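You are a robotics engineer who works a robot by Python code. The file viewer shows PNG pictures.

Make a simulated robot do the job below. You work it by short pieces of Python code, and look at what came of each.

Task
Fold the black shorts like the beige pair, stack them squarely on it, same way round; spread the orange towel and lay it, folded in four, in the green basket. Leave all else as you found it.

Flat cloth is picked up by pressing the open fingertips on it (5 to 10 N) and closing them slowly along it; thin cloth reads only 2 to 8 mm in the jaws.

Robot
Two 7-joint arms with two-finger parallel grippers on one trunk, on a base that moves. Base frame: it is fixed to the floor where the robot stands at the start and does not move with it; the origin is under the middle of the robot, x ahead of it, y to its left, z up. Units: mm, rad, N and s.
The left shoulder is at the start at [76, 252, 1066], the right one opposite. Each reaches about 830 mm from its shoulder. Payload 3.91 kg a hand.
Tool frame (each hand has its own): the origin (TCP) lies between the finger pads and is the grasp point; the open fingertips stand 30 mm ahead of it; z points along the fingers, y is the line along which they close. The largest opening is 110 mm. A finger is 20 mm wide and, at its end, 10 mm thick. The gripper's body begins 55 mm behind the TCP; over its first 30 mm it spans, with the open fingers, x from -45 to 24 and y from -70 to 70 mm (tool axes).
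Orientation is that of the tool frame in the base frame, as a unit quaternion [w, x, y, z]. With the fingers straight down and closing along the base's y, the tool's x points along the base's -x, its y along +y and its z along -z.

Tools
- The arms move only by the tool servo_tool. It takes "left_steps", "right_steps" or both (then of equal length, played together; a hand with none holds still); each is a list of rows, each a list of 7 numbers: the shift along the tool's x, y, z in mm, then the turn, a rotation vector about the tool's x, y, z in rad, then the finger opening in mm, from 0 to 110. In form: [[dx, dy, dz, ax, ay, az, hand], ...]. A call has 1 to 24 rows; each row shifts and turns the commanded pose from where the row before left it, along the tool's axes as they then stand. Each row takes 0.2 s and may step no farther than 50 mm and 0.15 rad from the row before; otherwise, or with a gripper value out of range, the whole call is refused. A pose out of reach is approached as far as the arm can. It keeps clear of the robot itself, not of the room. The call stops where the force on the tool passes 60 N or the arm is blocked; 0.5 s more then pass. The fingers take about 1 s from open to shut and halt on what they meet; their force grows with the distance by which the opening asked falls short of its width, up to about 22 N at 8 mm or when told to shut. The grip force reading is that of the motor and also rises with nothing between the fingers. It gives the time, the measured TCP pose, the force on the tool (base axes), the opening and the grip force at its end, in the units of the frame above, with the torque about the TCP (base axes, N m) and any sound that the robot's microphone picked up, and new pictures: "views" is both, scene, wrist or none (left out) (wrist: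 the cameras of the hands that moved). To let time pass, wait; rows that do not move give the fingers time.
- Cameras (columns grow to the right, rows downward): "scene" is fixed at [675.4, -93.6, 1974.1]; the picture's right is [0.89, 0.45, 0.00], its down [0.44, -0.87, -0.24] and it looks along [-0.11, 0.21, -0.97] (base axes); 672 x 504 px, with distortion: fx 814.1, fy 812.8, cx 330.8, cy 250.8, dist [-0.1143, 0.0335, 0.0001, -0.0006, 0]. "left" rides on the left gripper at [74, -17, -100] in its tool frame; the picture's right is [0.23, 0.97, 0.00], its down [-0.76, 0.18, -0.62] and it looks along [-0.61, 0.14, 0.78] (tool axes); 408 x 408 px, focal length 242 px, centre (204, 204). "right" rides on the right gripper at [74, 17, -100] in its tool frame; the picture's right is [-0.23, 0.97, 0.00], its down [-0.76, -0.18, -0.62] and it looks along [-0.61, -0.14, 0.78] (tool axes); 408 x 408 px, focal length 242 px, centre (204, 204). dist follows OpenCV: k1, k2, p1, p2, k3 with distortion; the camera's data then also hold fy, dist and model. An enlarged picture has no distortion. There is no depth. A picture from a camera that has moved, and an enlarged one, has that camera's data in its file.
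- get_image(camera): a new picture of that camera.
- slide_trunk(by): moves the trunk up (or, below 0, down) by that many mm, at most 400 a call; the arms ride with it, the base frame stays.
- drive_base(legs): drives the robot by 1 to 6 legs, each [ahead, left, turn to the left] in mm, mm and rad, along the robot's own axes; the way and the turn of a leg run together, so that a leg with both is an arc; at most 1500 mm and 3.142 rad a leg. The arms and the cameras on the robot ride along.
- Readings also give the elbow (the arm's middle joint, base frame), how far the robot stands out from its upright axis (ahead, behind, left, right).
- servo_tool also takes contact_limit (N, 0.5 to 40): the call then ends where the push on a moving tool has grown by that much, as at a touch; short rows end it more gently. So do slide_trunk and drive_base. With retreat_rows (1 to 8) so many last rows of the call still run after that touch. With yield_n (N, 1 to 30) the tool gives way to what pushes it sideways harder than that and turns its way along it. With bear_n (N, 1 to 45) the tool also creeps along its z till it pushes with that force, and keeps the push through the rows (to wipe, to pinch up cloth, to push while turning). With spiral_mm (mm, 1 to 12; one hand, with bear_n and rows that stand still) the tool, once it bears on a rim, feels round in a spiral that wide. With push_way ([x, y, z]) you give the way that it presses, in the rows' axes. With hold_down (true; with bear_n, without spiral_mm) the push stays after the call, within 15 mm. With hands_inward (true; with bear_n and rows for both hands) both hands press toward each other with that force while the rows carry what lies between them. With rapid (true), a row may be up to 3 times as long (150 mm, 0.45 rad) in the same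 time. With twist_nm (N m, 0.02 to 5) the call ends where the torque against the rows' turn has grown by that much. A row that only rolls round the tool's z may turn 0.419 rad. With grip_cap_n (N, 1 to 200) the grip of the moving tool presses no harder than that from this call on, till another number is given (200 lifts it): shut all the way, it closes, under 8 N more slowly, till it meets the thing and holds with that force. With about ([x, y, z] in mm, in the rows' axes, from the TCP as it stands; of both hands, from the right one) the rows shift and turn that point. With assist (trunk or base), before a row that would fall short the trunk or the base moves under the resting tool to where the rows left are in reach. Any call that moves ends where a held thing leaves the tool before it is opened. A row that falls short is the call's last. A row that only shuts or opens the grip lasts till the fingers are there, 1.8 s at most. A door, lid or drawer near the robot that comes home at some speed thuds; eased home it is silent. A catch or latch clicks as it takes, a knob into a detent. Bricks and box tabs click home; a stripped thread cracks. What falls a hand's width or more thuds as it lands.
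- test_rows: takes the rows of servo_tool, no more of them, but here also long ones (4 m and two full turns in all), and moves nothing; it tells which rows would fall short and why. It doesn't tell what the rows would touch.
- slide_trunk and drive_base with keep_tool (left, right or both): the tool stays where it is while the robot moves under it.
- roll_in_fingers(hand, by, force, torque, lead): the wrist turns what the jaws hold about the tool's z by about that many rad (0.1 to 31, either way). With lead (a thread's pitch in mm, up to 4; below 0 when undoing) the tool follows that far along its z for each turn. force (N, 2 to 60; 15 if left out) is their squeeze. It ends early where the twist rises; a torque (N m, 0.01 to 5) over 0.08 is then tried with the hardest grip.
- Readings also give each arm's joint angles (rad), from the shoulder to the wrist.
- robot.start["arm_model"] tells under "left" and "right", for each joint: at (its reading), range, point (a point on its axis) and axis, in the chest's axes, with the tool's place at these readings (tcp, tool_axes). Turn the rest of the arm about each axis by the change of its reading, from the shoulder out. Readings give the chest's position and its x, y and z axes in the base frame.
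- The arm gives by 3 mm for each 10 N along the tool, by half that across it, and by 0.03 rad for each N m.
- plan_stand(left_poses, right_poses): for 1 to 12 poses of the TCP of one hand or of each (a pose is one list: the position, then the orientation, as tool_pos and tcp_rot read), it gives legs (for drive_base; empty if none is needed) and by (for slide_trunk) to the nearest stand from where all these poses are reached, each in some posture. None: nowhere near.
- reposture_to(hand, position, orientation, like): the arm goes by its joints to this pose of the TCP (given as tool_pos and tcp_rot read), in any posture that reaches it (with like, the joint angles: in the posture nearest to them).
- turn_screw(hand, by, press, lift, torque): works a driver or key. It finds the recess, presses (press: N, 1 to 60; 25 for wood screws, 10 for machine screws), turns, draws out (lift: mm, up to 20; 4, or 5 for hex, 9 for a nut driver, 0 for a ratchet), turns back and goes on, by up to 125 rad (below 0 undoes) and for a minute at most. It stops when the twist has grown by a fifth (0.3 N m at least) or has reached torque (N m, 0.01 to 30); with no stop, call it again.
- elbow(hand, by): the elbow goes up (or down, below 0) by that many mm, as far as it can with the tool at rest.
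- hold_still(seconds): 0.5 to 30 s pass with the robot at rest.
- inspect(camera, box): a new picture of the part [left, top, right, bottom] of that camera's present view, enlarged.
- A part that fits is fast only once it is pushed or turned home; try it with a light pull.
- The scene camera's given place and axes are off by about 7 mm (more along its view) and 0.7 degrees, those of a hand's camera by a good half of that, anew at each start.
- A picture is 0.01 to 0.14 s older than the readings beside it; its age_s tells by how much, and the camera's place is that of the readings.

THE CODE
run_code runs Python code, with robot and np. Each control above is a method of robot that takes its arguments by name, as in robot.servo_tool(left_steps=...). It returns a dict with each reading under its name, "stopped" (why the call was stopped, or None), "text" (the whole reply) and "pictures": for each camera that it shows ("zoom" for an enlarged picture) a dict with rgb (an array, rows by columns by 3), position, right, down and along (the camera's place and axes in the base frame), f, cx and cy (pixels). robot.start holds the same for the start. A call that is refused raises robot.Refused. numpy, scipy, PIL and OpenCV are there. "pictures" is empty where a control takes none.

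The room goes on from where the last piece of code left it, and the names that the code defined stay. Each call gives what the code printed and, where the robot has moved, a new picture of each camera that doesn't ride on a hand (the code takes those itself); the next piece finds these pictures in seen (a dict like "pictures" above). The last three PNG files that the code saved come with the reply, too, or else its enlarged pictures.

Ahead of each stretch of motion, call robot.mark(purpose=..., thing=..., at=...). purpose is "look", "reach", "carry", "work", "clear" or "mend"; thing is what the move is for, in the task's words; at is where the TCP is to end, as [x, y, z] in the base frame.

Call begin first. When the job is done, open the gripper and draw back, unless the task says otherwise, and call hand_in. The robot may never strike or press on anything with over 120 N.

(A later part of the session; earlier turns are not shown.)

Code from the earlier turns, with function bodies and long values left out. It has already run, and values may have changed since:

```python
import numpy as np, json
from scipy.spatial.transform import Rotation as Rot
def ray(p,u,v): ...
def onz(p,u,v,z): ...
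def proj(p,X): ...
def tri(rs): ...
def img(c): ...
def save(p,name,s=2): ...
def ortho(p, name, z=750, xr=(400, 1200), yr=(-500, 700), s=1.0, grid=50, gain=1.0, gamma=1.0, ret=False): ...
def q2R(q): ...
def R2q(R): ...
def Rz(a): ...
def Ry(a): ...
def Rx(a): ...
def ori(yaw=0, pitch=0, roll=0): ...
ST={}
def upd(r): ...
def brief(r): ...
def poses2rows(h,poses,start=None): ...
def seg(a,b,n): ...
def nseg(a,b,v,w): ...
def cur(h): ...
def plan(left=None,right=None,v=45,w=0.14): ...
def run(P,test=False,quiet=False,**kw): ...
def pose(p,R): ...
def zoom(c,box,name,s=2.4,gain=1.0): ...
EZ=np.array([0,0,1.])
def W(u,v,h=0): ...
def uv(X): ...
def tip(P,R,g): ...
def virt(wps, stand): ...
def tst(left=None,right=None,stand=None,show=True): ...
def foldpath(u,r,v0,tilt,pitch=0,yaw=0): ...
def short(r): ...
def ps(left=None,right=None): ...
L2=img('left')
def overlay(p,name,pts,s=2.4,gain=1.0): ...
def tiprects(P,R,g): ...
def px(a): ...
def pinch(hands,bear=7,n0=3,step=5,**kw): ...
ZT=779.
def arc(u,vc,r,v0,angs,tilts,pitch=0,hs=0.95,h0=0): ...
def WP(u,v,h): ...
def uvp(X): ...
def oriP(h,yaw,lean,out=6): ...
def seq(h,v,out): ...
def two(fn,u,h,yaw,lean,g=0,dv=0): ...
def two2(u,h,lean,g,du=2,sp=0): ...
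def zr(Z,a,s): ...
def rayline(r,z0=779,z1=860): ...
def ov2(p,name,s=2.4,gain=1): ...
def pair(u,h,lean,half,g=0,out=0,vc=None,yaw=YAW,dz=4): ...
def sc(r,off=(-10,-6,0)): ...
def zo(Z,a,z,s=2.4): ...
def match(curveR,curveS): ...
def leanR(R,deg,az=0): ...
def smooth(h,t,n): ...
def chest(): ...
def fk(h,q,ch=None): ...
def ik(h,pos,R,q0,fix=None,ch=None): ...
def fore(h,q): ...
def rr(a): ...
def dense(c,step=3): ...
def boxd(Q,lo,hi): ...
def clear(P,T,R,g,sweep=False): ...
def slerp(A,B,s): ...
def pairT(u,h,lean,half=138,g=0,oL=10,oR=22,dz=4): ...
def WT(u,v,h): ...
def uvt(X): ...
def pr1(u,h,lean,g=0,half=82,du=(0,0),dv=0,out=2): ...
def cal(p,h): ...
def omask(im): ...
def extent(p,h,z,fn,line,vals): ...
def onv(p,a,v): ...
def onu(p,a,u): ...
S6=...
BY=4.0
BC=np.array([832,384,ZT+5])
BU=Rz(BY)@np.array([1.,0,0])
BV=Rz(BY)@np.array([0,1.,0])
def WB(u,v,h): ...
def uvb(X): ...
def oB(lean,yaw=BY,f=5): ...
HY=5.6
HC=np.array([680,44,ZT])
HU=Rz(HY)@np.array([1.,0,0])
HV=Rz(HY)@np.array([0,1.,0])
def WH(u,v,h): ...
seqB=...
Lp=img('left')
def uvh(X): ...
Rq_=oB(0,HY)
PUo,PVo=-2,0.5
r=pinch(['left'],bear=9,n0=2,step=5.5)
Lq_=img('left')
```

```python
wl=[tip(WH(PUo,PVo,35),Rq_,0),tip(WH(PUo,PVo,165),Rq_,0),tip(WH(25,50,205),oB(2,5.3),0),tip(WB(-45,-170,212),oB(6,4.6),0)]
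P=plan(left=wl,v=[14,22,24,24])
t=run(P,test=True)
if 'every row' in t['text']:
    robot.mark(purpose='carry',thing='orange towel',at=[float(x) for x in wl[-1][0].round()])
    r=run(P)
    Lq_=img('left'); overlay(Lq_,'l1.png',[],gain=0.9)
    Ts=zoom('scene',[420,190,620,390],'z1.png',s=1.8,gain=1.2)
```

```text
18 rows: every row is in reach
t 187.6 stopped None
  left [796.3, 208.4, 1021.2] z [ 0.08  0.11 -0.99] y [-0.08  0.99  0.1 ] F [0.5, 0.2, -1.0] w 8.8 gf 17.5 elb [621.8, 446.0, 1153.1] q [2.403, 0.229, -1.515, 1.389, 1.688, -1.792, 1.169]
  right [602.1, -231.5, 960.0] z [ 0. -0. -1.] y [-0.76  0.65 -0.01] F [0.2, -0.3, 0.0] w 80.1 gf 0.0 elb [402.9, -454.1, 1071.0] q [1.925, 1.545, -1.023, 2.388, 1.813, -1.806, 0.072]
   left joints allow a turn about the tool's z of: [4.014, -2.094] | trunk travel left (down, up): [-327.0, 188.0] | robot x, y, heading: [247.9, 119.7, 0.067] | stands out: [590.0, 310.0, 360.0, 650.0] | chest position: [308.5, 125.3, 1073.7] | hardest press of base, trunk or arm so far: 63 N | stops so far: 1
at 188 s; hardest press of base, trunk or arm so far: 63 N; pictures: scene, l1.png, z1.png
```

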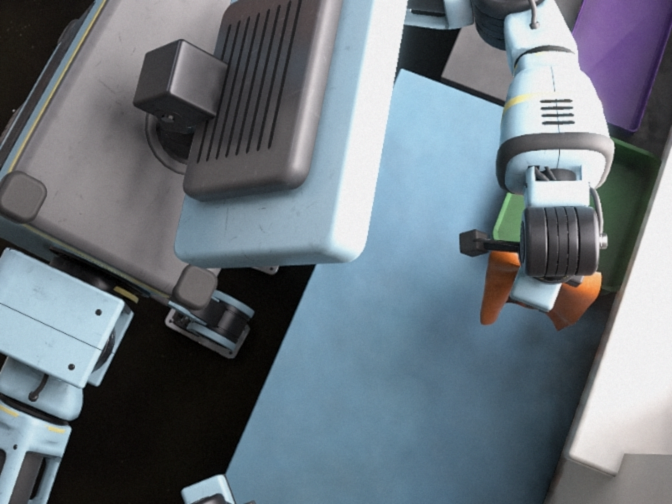

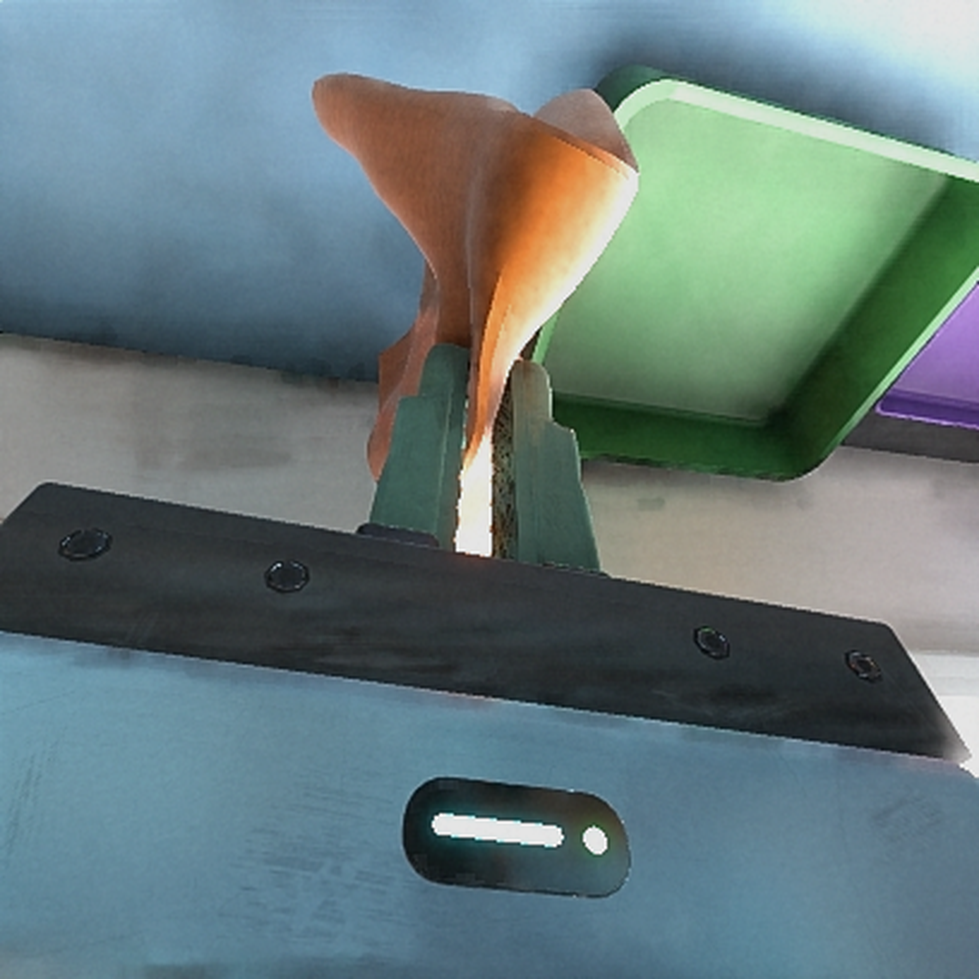

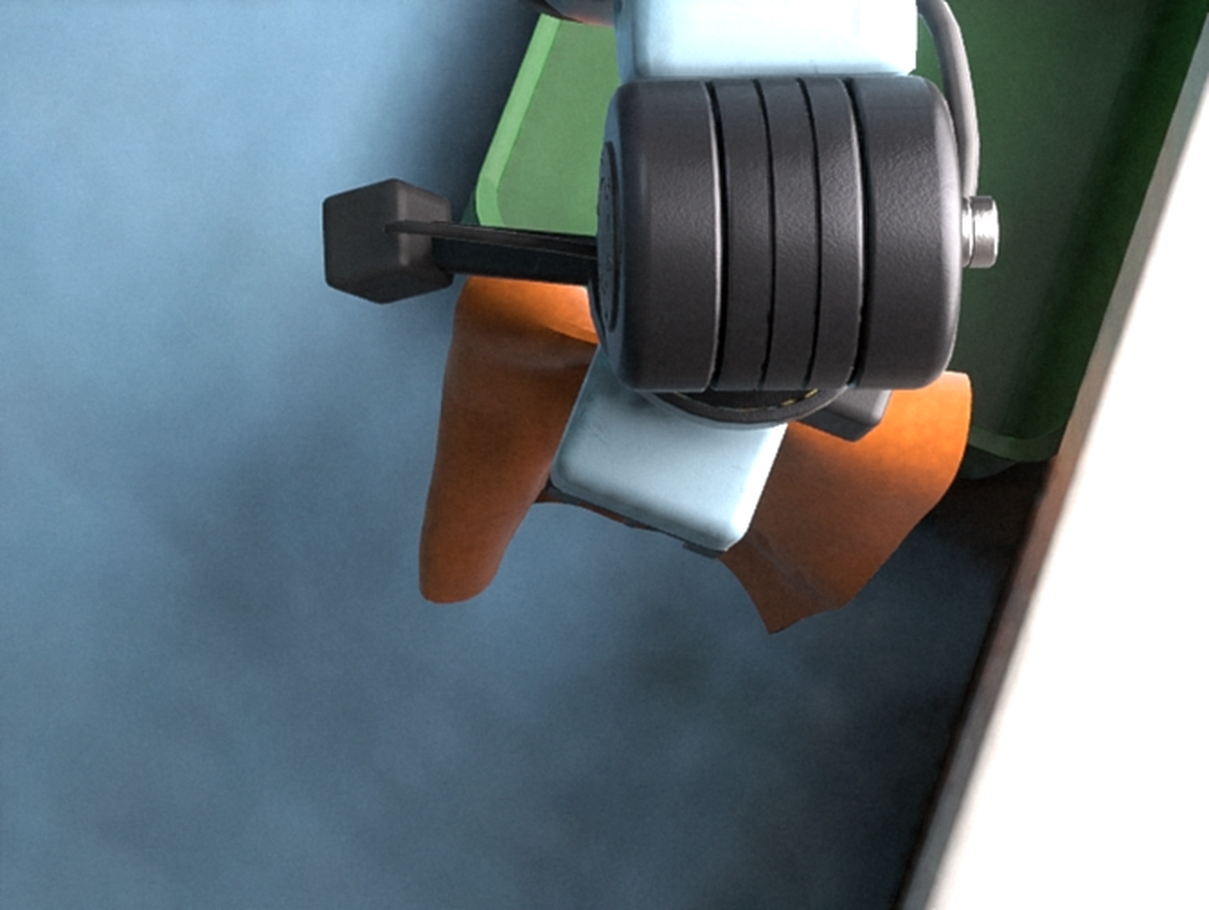

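```python
Lc_=cal(Lq_,'left')
def sr(u,v): return sc(ray(S6,u,v),(-9,-5,0))
print('tray near rim',tri([ray(cal(L2,'left'),*px((672,415))),sr(549,99)]))
print('tray far rim',tri([ray(Lc_,*px((880,410))),sr(636,131)]))
print('basket NR rim',tri([ray(Lc_,*px((648,88))),sr(497,244)]),'FL',tri([ray(Lc_,*px((812,473))),sr(659,158)]))
print('rim in B',[uvb(onz(Lc_,*px(a),842)).round().tolist() for a in[(680,100),(975,178),(630,140),(545,365),(600,460),(790,478),(850,425),(975,290)]])
print('floor in B',[uvb(onz(Lc_,*px(a),785)).round().tolist() for a in[(560,402),(770,425),(945,180)]])
for n,a,b in[('flareR',(322,92),(452,598)),('farR',(380,355),(770,633))]:
    X,e=tri([ray(Lc_,*px(a)),sc(zr(Ts,b,1.8),(-6,-5,0))]); print(n,uvb(X).round(),np.round(e,1))
print('tips',uvb(ST['left'][0]+30*ST['left'][1][:,2]).round(), 'flareL',[uvb(onz(Lc_,*px((590,92)),z)).round().tolist() for z in(865,880)])
Za=zoom('left',[115,15,285,185],'l1.png',gain=1.2)
```

```text
tray near rim (array([730.32097605, 536.83752035, 786.36079678]), [np.float64(4.996722475594656), np.float64(4.9967224755947885)])
tray far rim (array([874.05372606, 555.9322476 , 790.87871183]), [np.float64(2.653587025038761), np.float64(2.6535870250385827)])
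basket NR rim (array([733.87800967, 222.26509224, 985.20146819]), [np.float64(4.86459985038946), np.float64(4.864599850389196)]) FL (array([918.37016335, 513.38151608, 822.30363496]), [np.float64(1.1308516999516727), np.float64(1.1308516999519145)])
rim in B [[-98.0, -89.0, 58.0], [-101.0, 61.0, 58.0], [-80.0, -103.0, 58.0], [32.0, -106.0, 58.0], [93.0, -49.0, 58.0], [86.0, 89.0, 58.0], [38.0, 101.0, 58.0], [-56.0, 107.0, 58.0]]
floor in B [[93.0, -67.0, 1.0], [84.0, 99.0, 1.0], [-91.0, 98.0, 1.0]]
flareR [ -66. -226.   67.] [4.7 4.7]
farR [  33. -196.   71.] [1.9 1.9]
tips [ -45. -170.  207.] flareL [[-95.0, -132.0, 81.0], [-97.0, -136.0, 96.0]]
at 192 s; hardest press of base, trunk or arm so far: 63 N; pictures: l1.png
```

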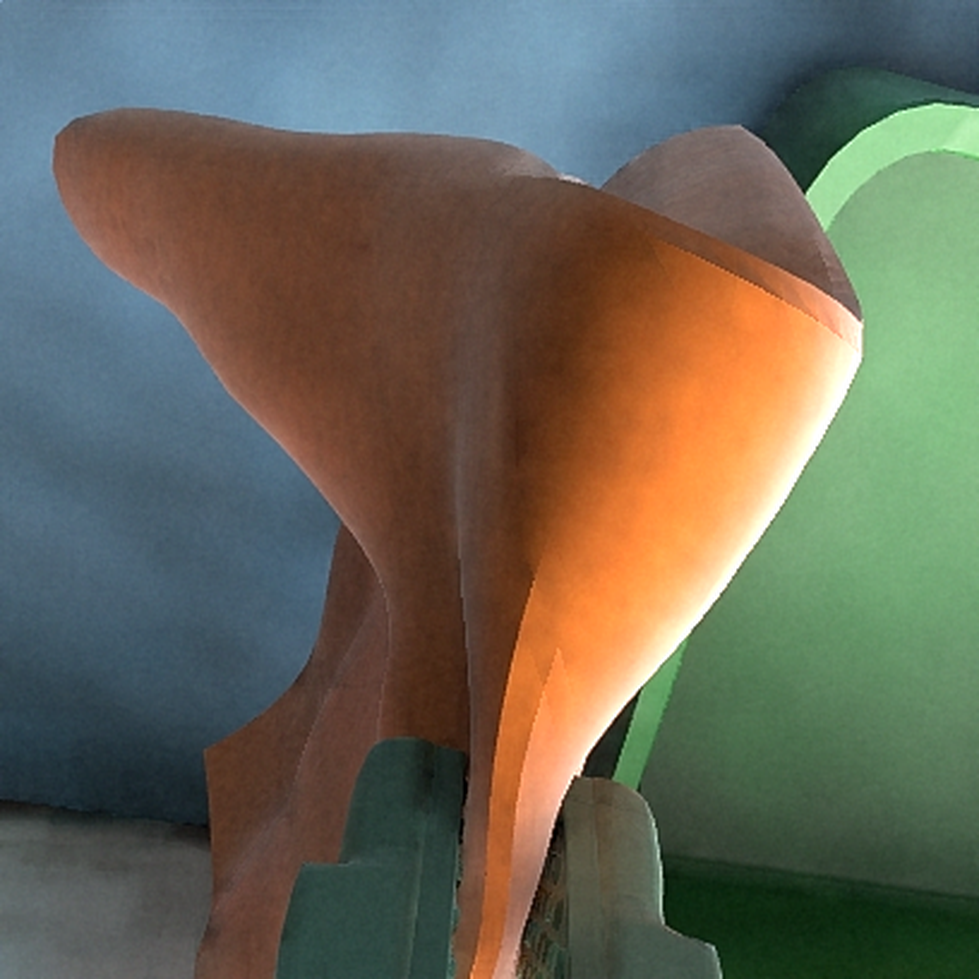

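```python
import inspect as _i
print(brief() if False else '')
zoom('scene',[440,90,672,330],'a.png')
p=img('left')
from PIL import Image
Image.fromarray(p['rgb']).resize((816,816)).save('b.png')
```

```text
at 193 s; hardest press of base, trunk or arm so far: 63 N; pictures: a.png, b.png
```

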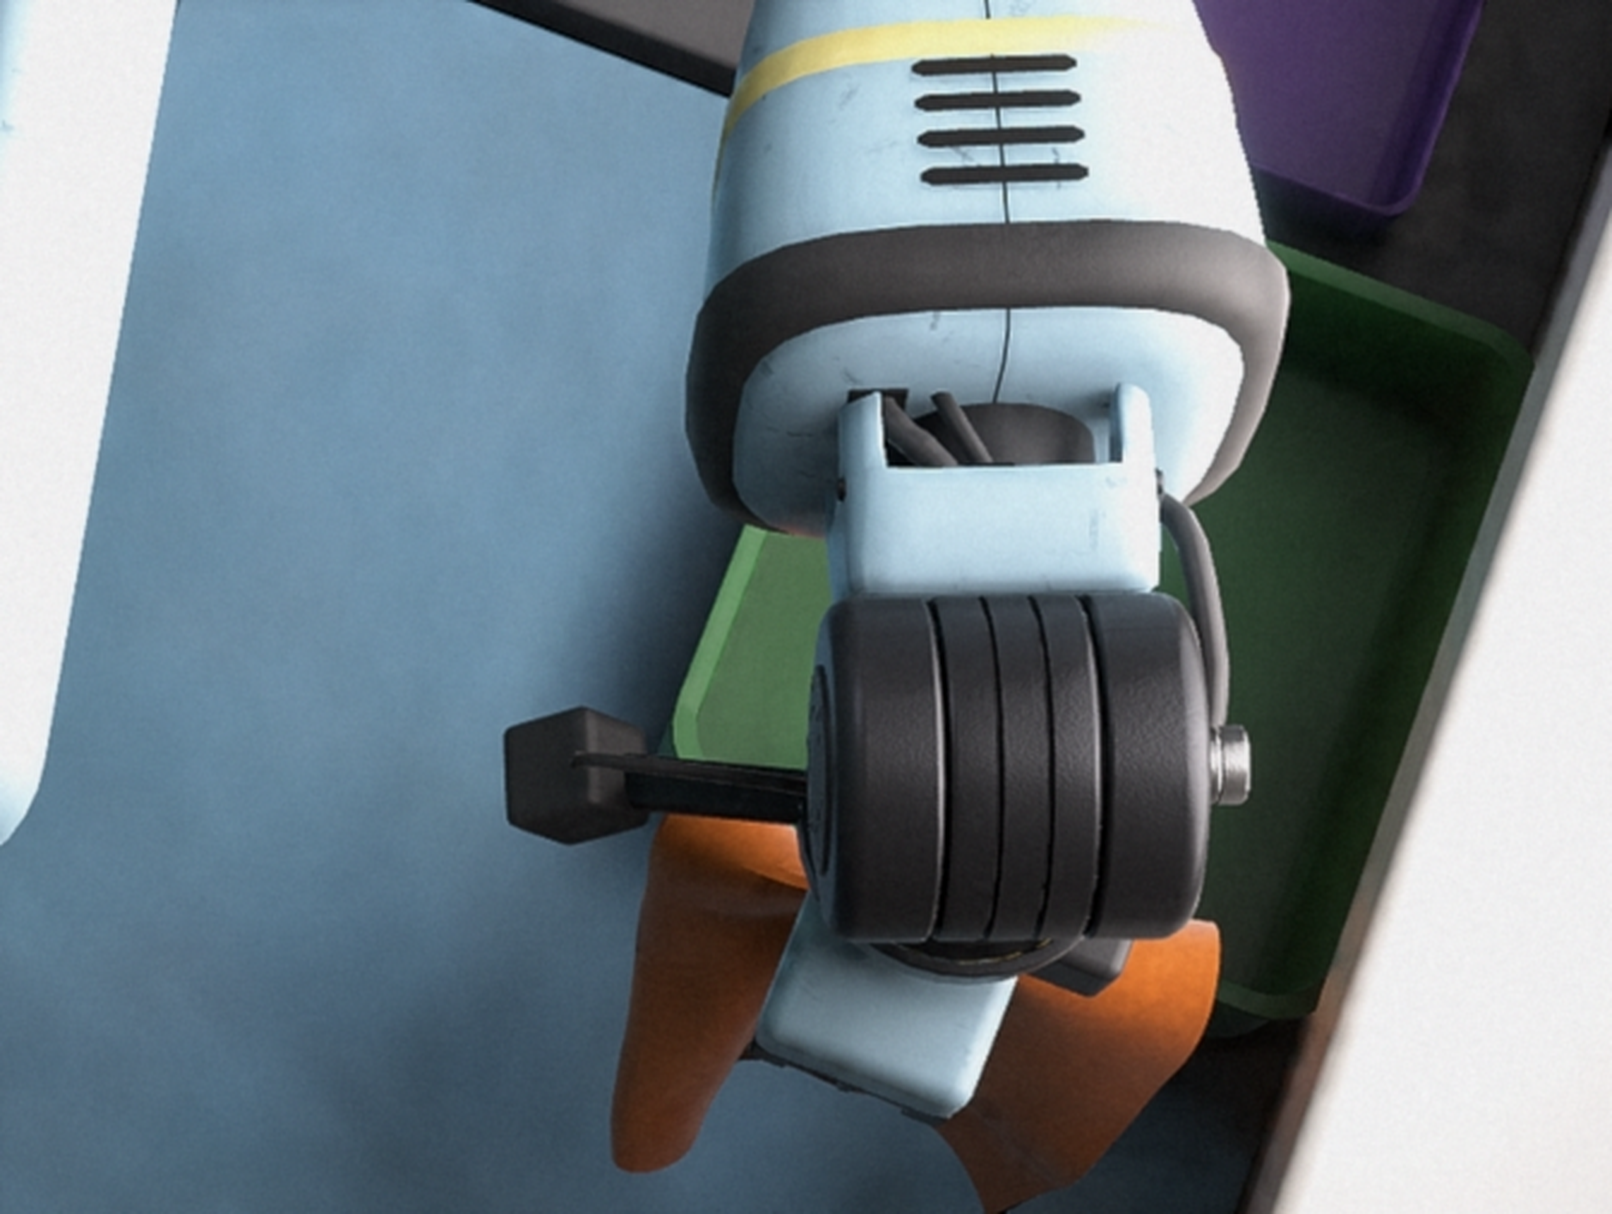

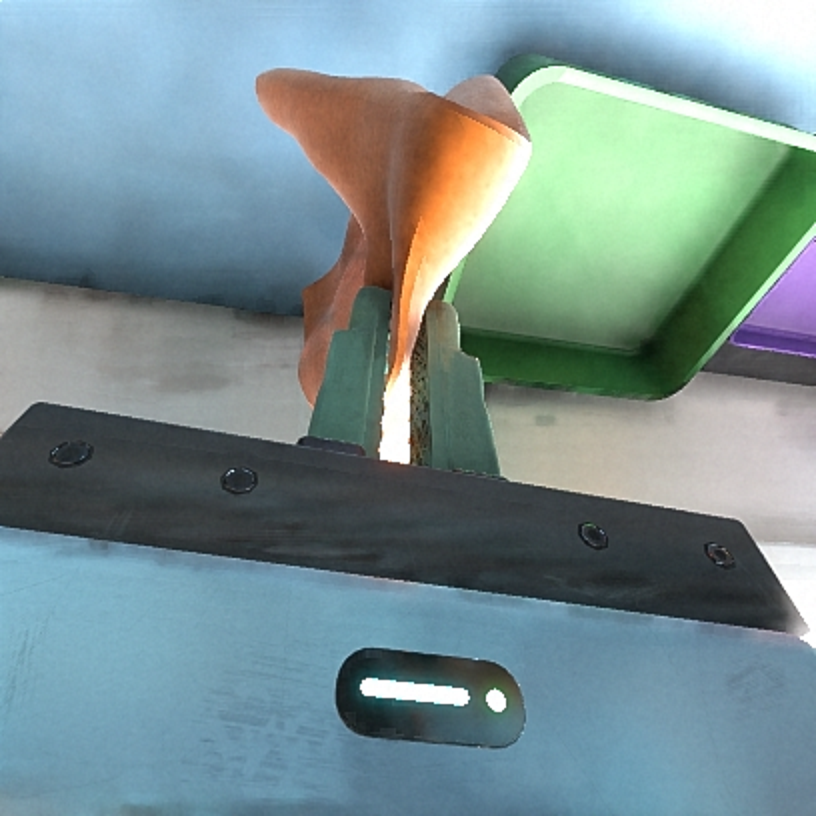

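```python
pS=img('scene'); save(pS,'a.png',2.0)
A=[(-38,-180,178,-5),(-18,-150,168,-12),(-15,-60,155,-20),(-15,20,100,-28),(-15,52,38,-32)]
B=[(-45,-120,224,4),(-45,90,226,0),(-44,165,212,0),(-28,182,176,6),(-16,130,166,14),(-15,50,145,22),(-15,-22,98,29),(-15,-52,38,32)]
for nm,Q in(('A',A),('B',B)):
    w=[tip(WB(u,v,h),oB(l),0) for u,v,h,l in Q]
    print(nm); tst(left=w)
zl=zoom('left',[110,10,290,230],'b.png',s=1.6)
```

```text
A
None every row is in reach
B
None every row is in reach
at 193 s; hardest press of base, trunk or arm so far: 63 N; pictures: scene, a.png, b.png
```

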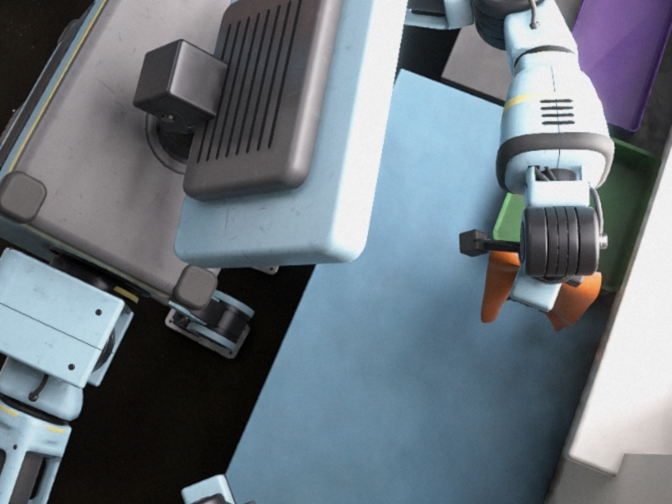

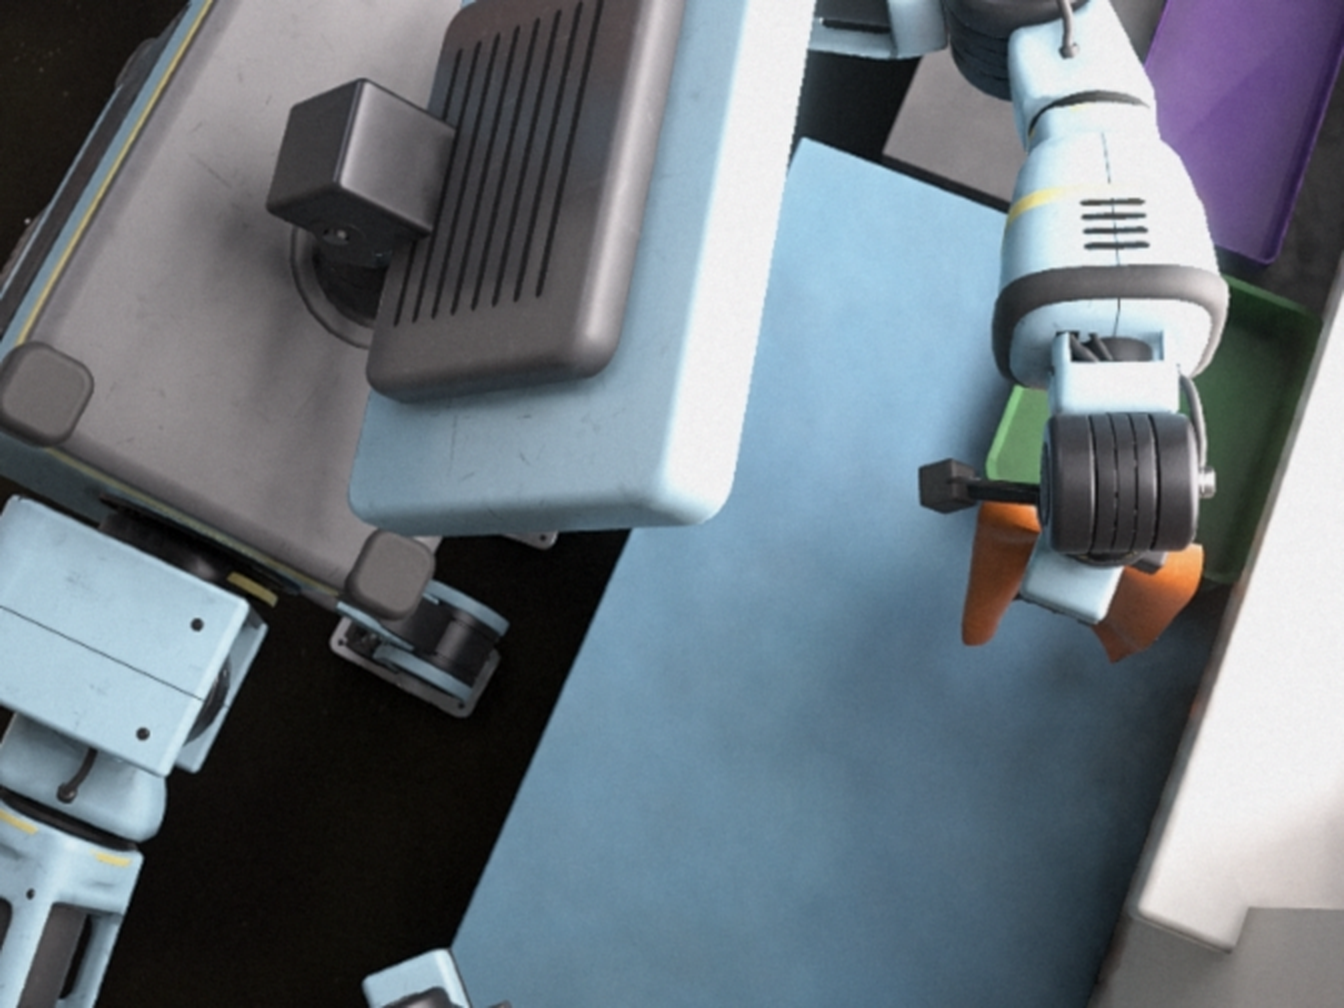

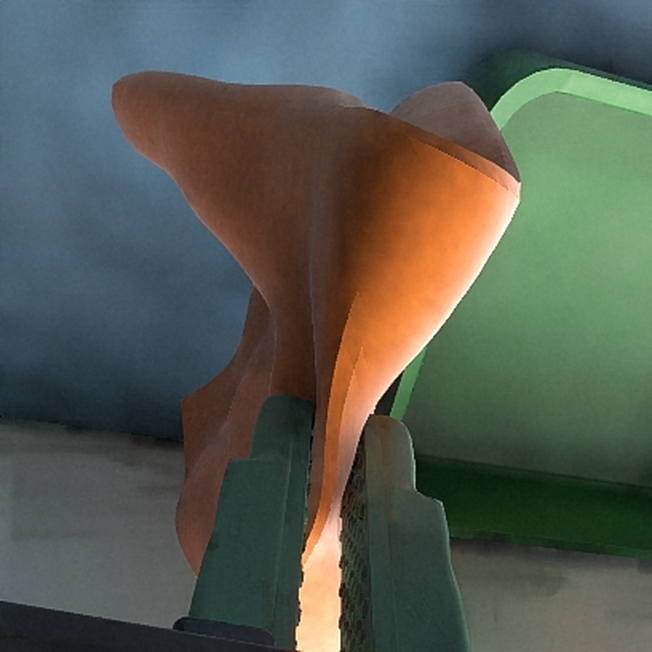

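```python
zs=zoom('scene',[470,230,620,345],'a.png',s=2.0,gain=1.3)
print(zs['rgb'].shape, zl['rgb'].shape)
pr=img('right'); save(pr,'b.png',2.0)
print(pr['position'],pr['along'])
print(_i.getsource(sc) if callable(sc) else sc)
```

```text
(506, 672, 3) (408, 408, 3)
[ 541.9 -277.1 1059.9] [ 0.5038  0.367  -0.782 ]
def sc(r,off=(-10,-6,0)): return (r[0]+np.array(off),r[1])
at 193 s; hardest press of base, trunk or arm so far: 63 N; pictures: a.png, b.png
```

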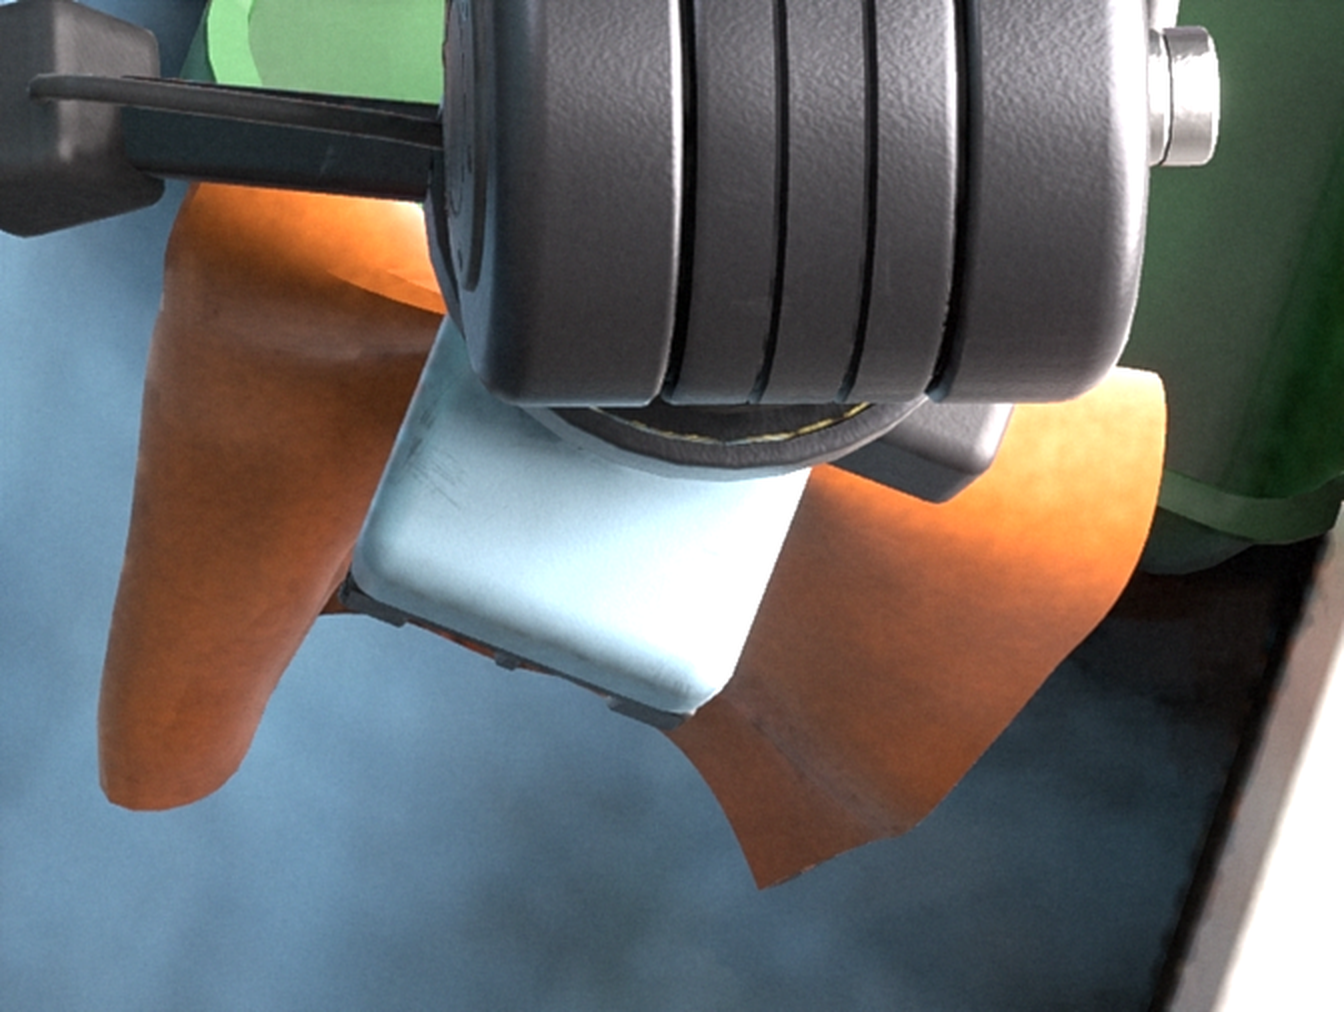

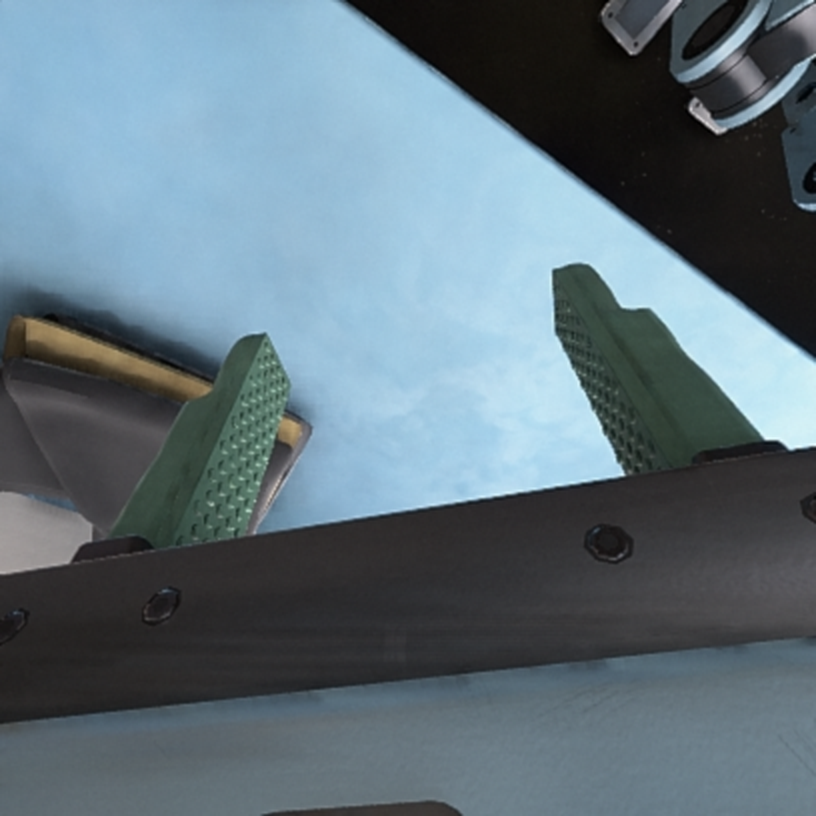

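```python
zlc=cal(zl,'left')
T=ST['left'][0]+30*ST['left'][1][:,2]
def tt(a,b):
    X,e=tri([sc(ray(zs,a[0]/2,a[1]/2),(-9,-5,0)),ray(zlc,b[0]/1.6,b[1]/1.6)])
    print(uvb(X).round(),(uvb(X)-uvb(T)).round(),np.round(e,1),round(np.linalg.norm(X-T)))
print(uvb(T).round())
tt((125,803),(113,92))
tt((762,887),(182,400))
tt((905,830),(178,530))
for h in (60,70,80,90): print(h,uvb(onz(zlc,462/1.6,83/1.6,784+h)).round())
for h in (180,200,220): print(h,uvb(onz(zlc,520/1.6,188/1.6,784+h)).round(), uvb(onz(zs,1160/2,375/2,784+h)-np.array([9,5,0])).round())
# purple rim
for z in (790,810,830):
    print(z,uvb(onz(cal(p,'left'),735/2,340/2,z)).round(), uvb(onz(pS,1270/2,262/2,z)-np.array([9,5,0])).round())
```

```text
[ -45. -170.  207.]
[ -71. -230.   83.] [ -26.  -61. -124.] [0.5 0.5] 141
[  26. -203.   81.] [  72.  -33. -127.] [0.5 0.5] 149
[  30. -200.  151.] [ 75. -31. -57.] [3. 3.] 99
60 [ -92. -126.   60.]
70 [ -94. -129.   70.]
80 [ -95. -132.   80.]
90 [ -96. -134.   90.]
180 [ -94. -140.  180.] [  35. -132.  180.]
200 [ -99. -148.  200.] [  30. -139.  200.]
220 [-103. -156.  220.] [  26. -146.  220.]
790 [ 51. 172.   6.] [ 55. 167.   6.]
810 [ 40. 149.  26.] [ 51. 156.  26.]
830 [ 29. 127.  46.] [ 46. 145.  46.]
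at 193 s; hardest press of base, trunk or arm so far: 63 N; pictures: none, as the robot has not moved
```

```python
from scipy.interpolate import PchipInterpolator
K=np.array([(-45,-170,207,6),(-34,-173,176,-1),(-19,-155,156,-9),(-16,-90,146,-18),(-16,-25,117,-26),(-16,16,84,-32),(-16,46,36,-36)],float)
d=np.r_[0,np.cumsum(np.linalg.norm(np.diff(K[:,:3],axis=0),axis=1))]
F=PchipInterpolator(d,K)
n=18
s=np.arange(1,n+1)/n; s=0.65*s+0.35*(0.5-0.5*np.cos(np.pi*s))
Q=F(s*d[-1])
P={'left':[tip(WB(*q[:3]),oB(q[3]),0) for q in Q]}
r=run(P,test=True)
if 'every row' in r['text']:
    robot.mark(purpose='carry',thing='orange towel',at=[float(x) for x in P['left'][-1][0].round()])
    r=run(P)
    print(uvb(ST['left'][0]+30*ST['left'][1][:,2]).round())
    zs=zoom('scene',[470,90,672,300],'a.png',s=1.6,gain=1.5)
    pl=img('left'); save(pl,'b.png',2.4)
```

```text
18 rows: every row is in reach
t 197.1 stopped None
  left [809.0, 446.4, 845.0] z [ 0.13 -0.58 -0.81] y [-0.06  0.81 -0.59] F [1.2, 1.6, 0.3] w 8.5 gf 17.3 elb [492.0, 650.8, 1007.1] q [1.827, 0.977, -1.312, 1.477, 1.941, -1.208, 0.403]
  right [602.1, -231.5, 960.1] z [ 0. -0. -1.] y [-0.76  0.65 -0.01] F [0.2, -0.1, -0.1] w 80.1 gf 0.0 elb [403.0, -453.9, 1072.0] q [1.923, 1.545, -1.023, 2.388, 1.813, -1.806, 0.072]
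   left joints allow a turn about the tool's z of: [3.316, -2.618] | trunk travel left (down, up): [-327.0, 188.0] | robot x, y, heading: [247.9, 119.7, 0.067] | stands out: [620.0, 310.0, 580.0, 650.0] | chest position: [308.4, 125.3, 1073.9] | hardest press of base, trunk or arm so far: 63 N | stops so far: 1
[-16.  46.  37.]
at 197 s; hardest press of base, trunk or arm so far: 63 N; pictures: scene, a.png, b.png
```

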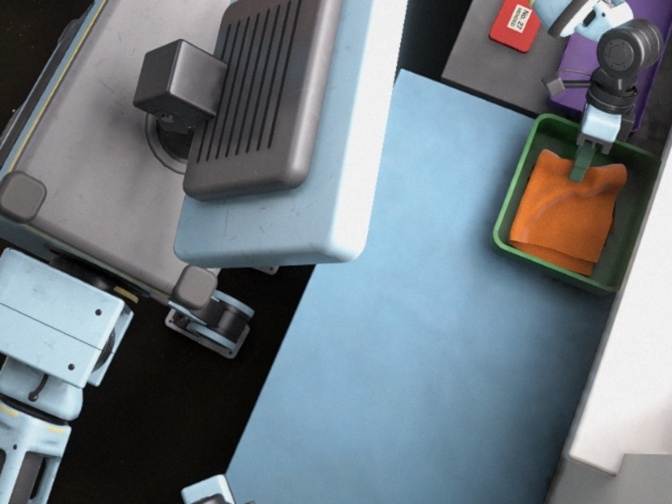

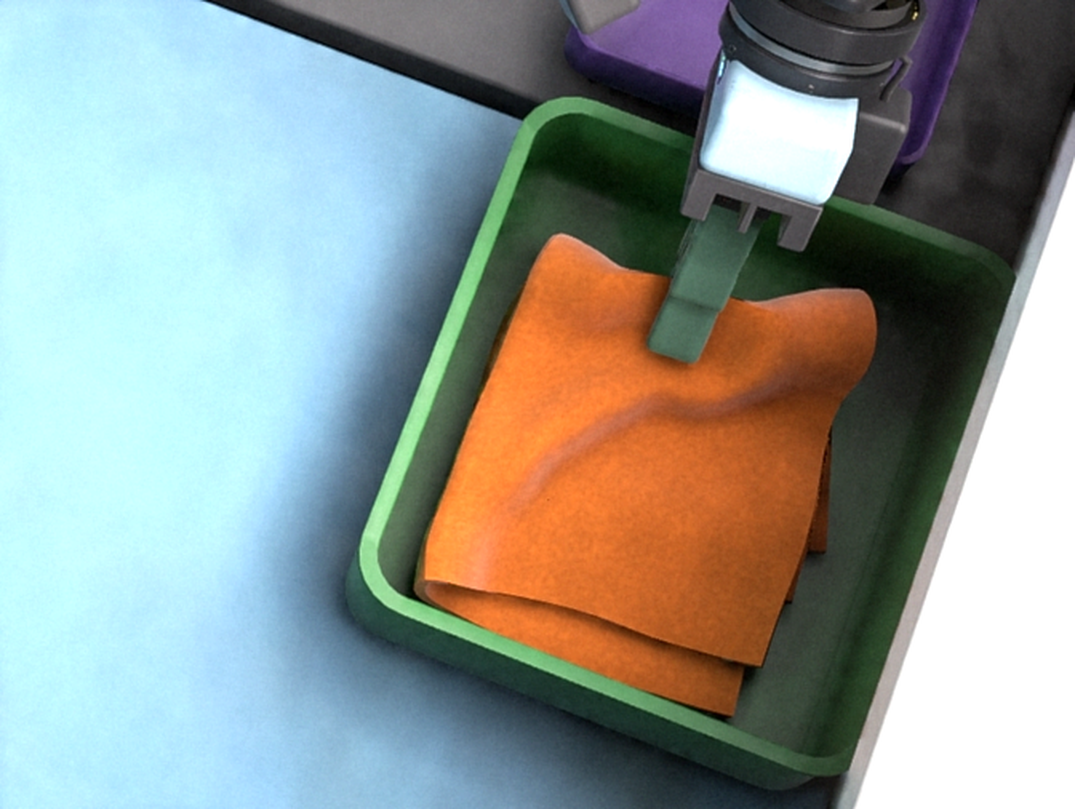

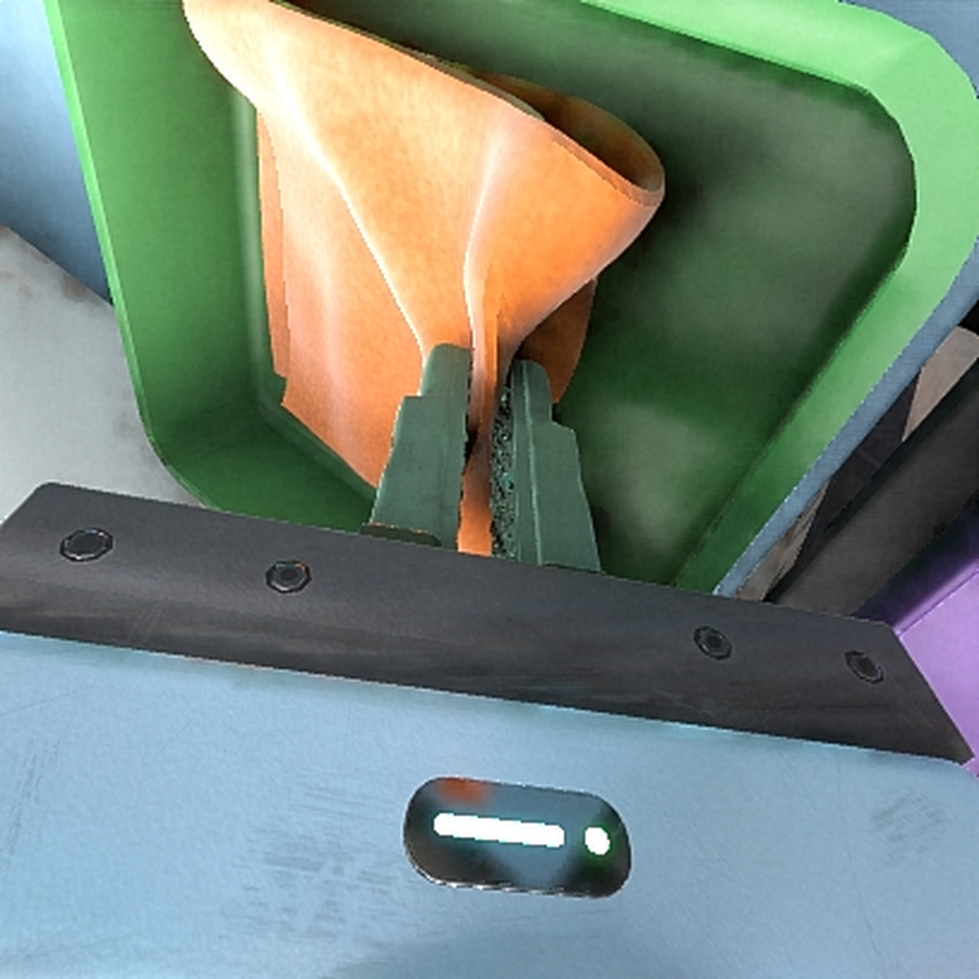

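```python
def S(z,a,h,s=1.6): return uvb(onz(z,a[0]/s,a[1]/s,784+h)-np.array([9,5,0])).round()
for nm,a,h in [('top far',(762,665),16),('2nd far',(735,715),8),('3rd far',(793,600),6),('4th far',(826,550),2),('near loop',(420,590),15),('fold near',(560,235),35),('fold far',(865,292),35),('tip',(675,355),42),('rim NR',(368,570),58),('rim NL',(545,105),58)]:
    print(nm,S(zs,a,h))
z2=zoom('scene',[500,135,645,285],'a.png',s=2.2,gain=1.5)
z3=zoom('left',[150,10,310,190],'b.png',s=2.2)
```

```text
top far [ 64. -65.  16.]
2nd far [ 62. -85.   8.]
3rd far [ 69. -31.   6.]
4th far [76. -4.  2.]
near loop [-71. -88.  15.]
fold near [-71.  66.  35.]
fold far [49. 91. 35.]
tip [-14.  33.  42.]
rim NR [ -96. -102.   58.]
rim NL [-98. 105.  58.]
at 197 s; hardest press of base, trunk or arm so far: 63 N; pictures: a.png, b.png
```

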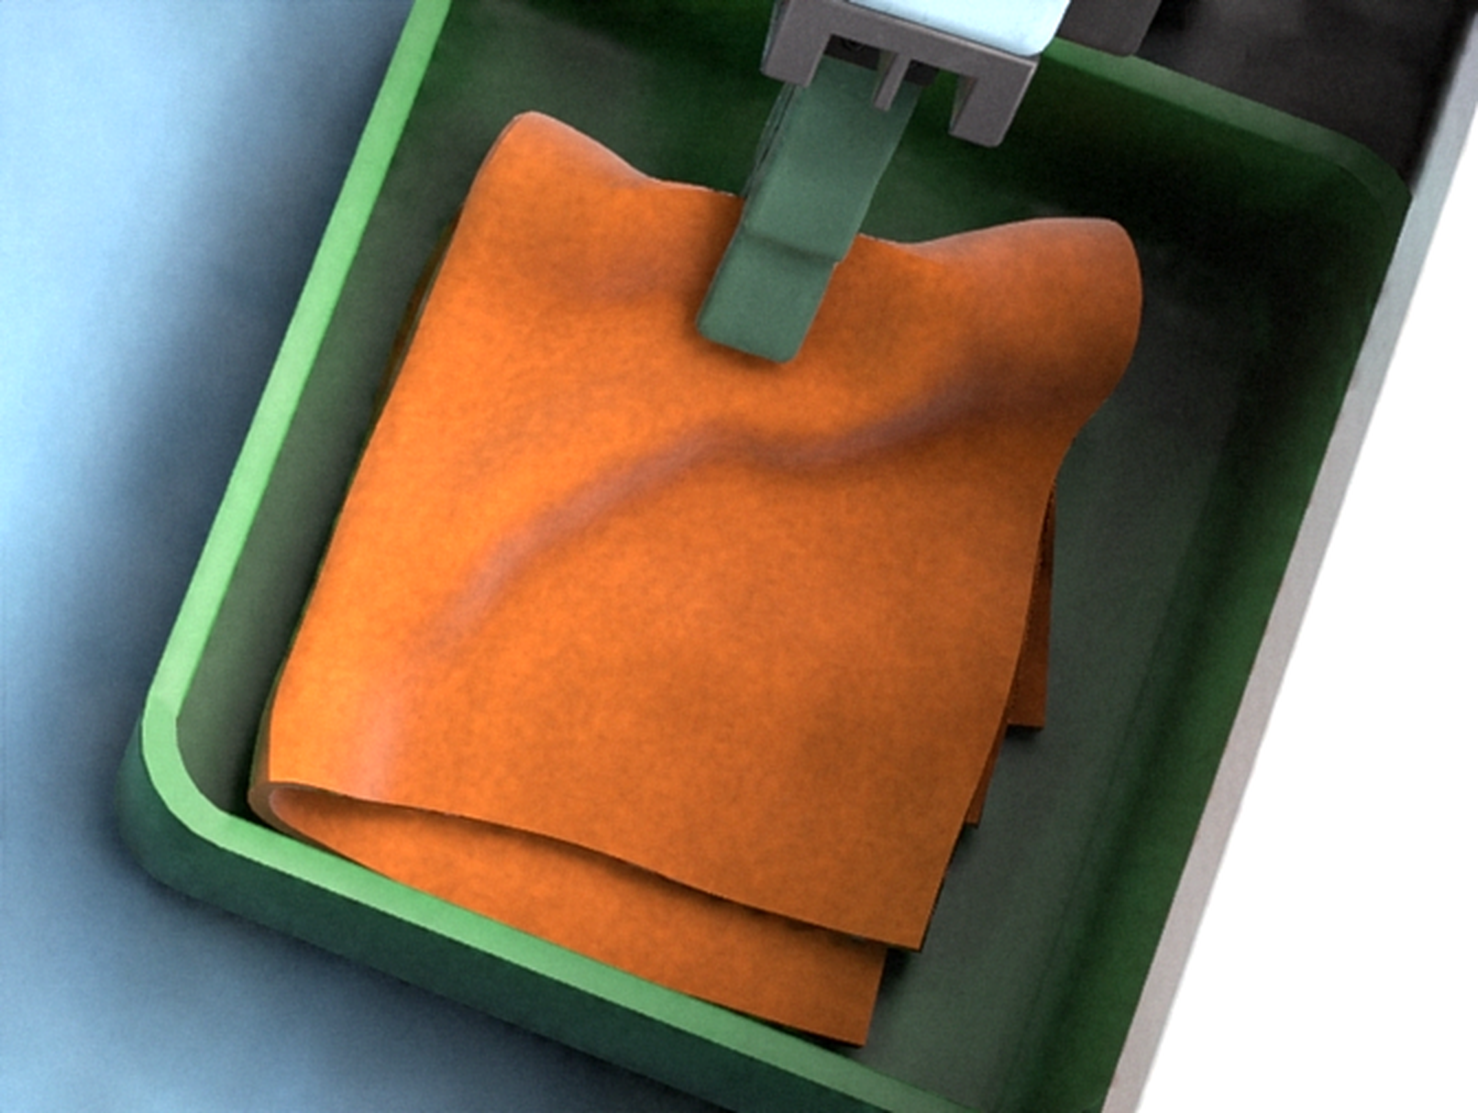

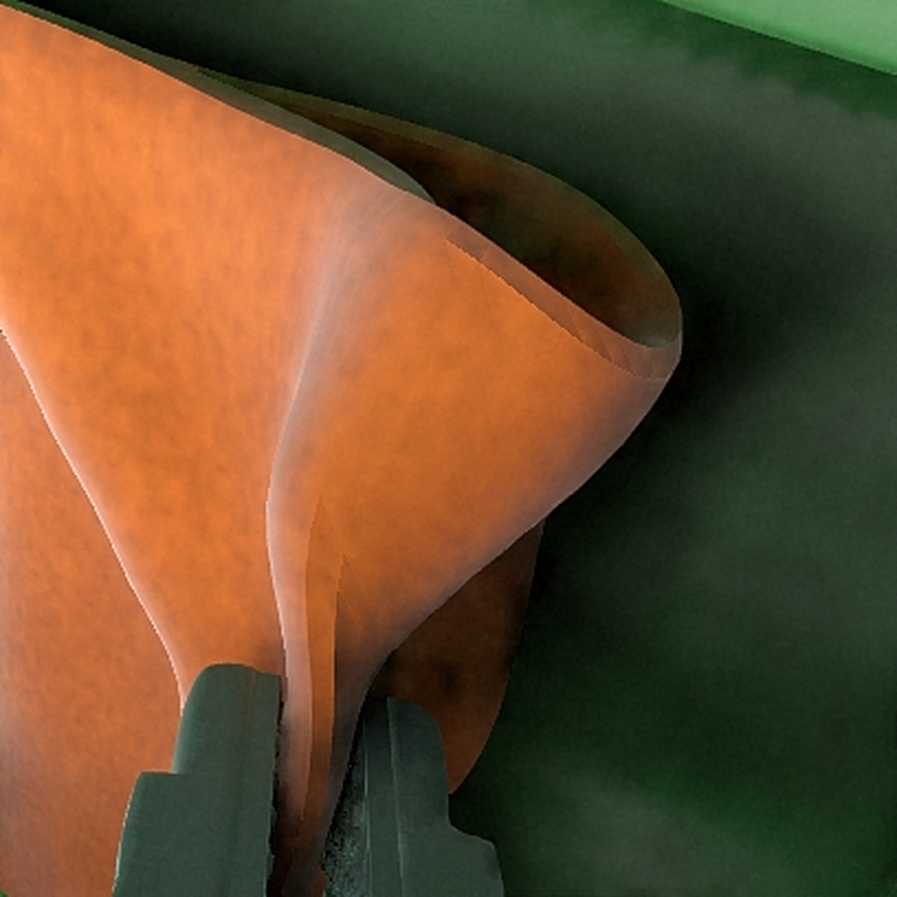

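```python
def path(K,n,mix=0.35,g=0):
    K=np.array(K,float)
    d=np.r_[0,np.cumsum(np.linalg.norm(np.diff(K[:,:3],axis=0),axis=1))]
    F=PchipInterpolator(d,K)
    s=np.arange(1,n+1)/n; s=(1-mix)*s+mix*(0.5-0.5*np.cos(np.pi*s))
    return {'left':[tip(WB(*q[:3]),oB(q[3]),g) for q in F(s*d[-1])]}
P=path([(-16,46,36,-36),(-18,50,95,-27),(-24,66,165,-15),(-32,115,208,-3),(-32,186,208,6)],11,0.5)
r=run(P,test=True)
if 'every row' in r['text']:
    robot.mark(purpose='mend',thing='orange towel',at=[float(x) for x in P['left'][-1][0].round()])
    r=run(P)
    print(uvb(ST['left'][0]+30*ST['left'][1][:,2]).round())
    zs=zoom('scene',[470,20,672,230],'a.png',s=1.8,gain=1.5)
    pl=img('left'); save(pl,'b.png',2.4)
```

```text
11 rows: every row is in reach
t 200.0 stopped None
  left [784.2, 563.4, 1021.8] z [ 0.08  0.11 -0.99] y [-0.07  0.99  0.1 ] F [0.2, 0.1, -1.0] w 8.3 gf 16.5 elb [496.0, 648.9, 1112.1] q [2.335, 0.97, -1.433, 1.489, 1.529, -1.859, 0.496]
  right [602.1, -231.6, 960.0] z [ 0. -0. -1.] y [-0.76  0.65 -0.  ] F [0.0, -0.2, 0.0] w 80.1 gf 0.0 elb [402.2, -454.1, 1073.0] q [1.92, 1.546, -1.026, 2.389, 1.808, -1.801, 0.072]
   left joints allow a turn about the tool's z of: [3.491, -2.443] | trunk travel left (down, up): [-327.0, 188.0] | robot x, y, heading: [247.9, 119.7, 0.067] | stands out: [600.0, 310.0, 580.0, 650.0] | chest position: [308.2, 125.1, 1075.5] | hardest press of base, trunk or arm so far: 63 N | stops so far: 1
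[-33. 185. 208.]
at 201 s; hardest press of base, trunk or arm so far: 63 N; pictures: scene, a.png, b.png
```

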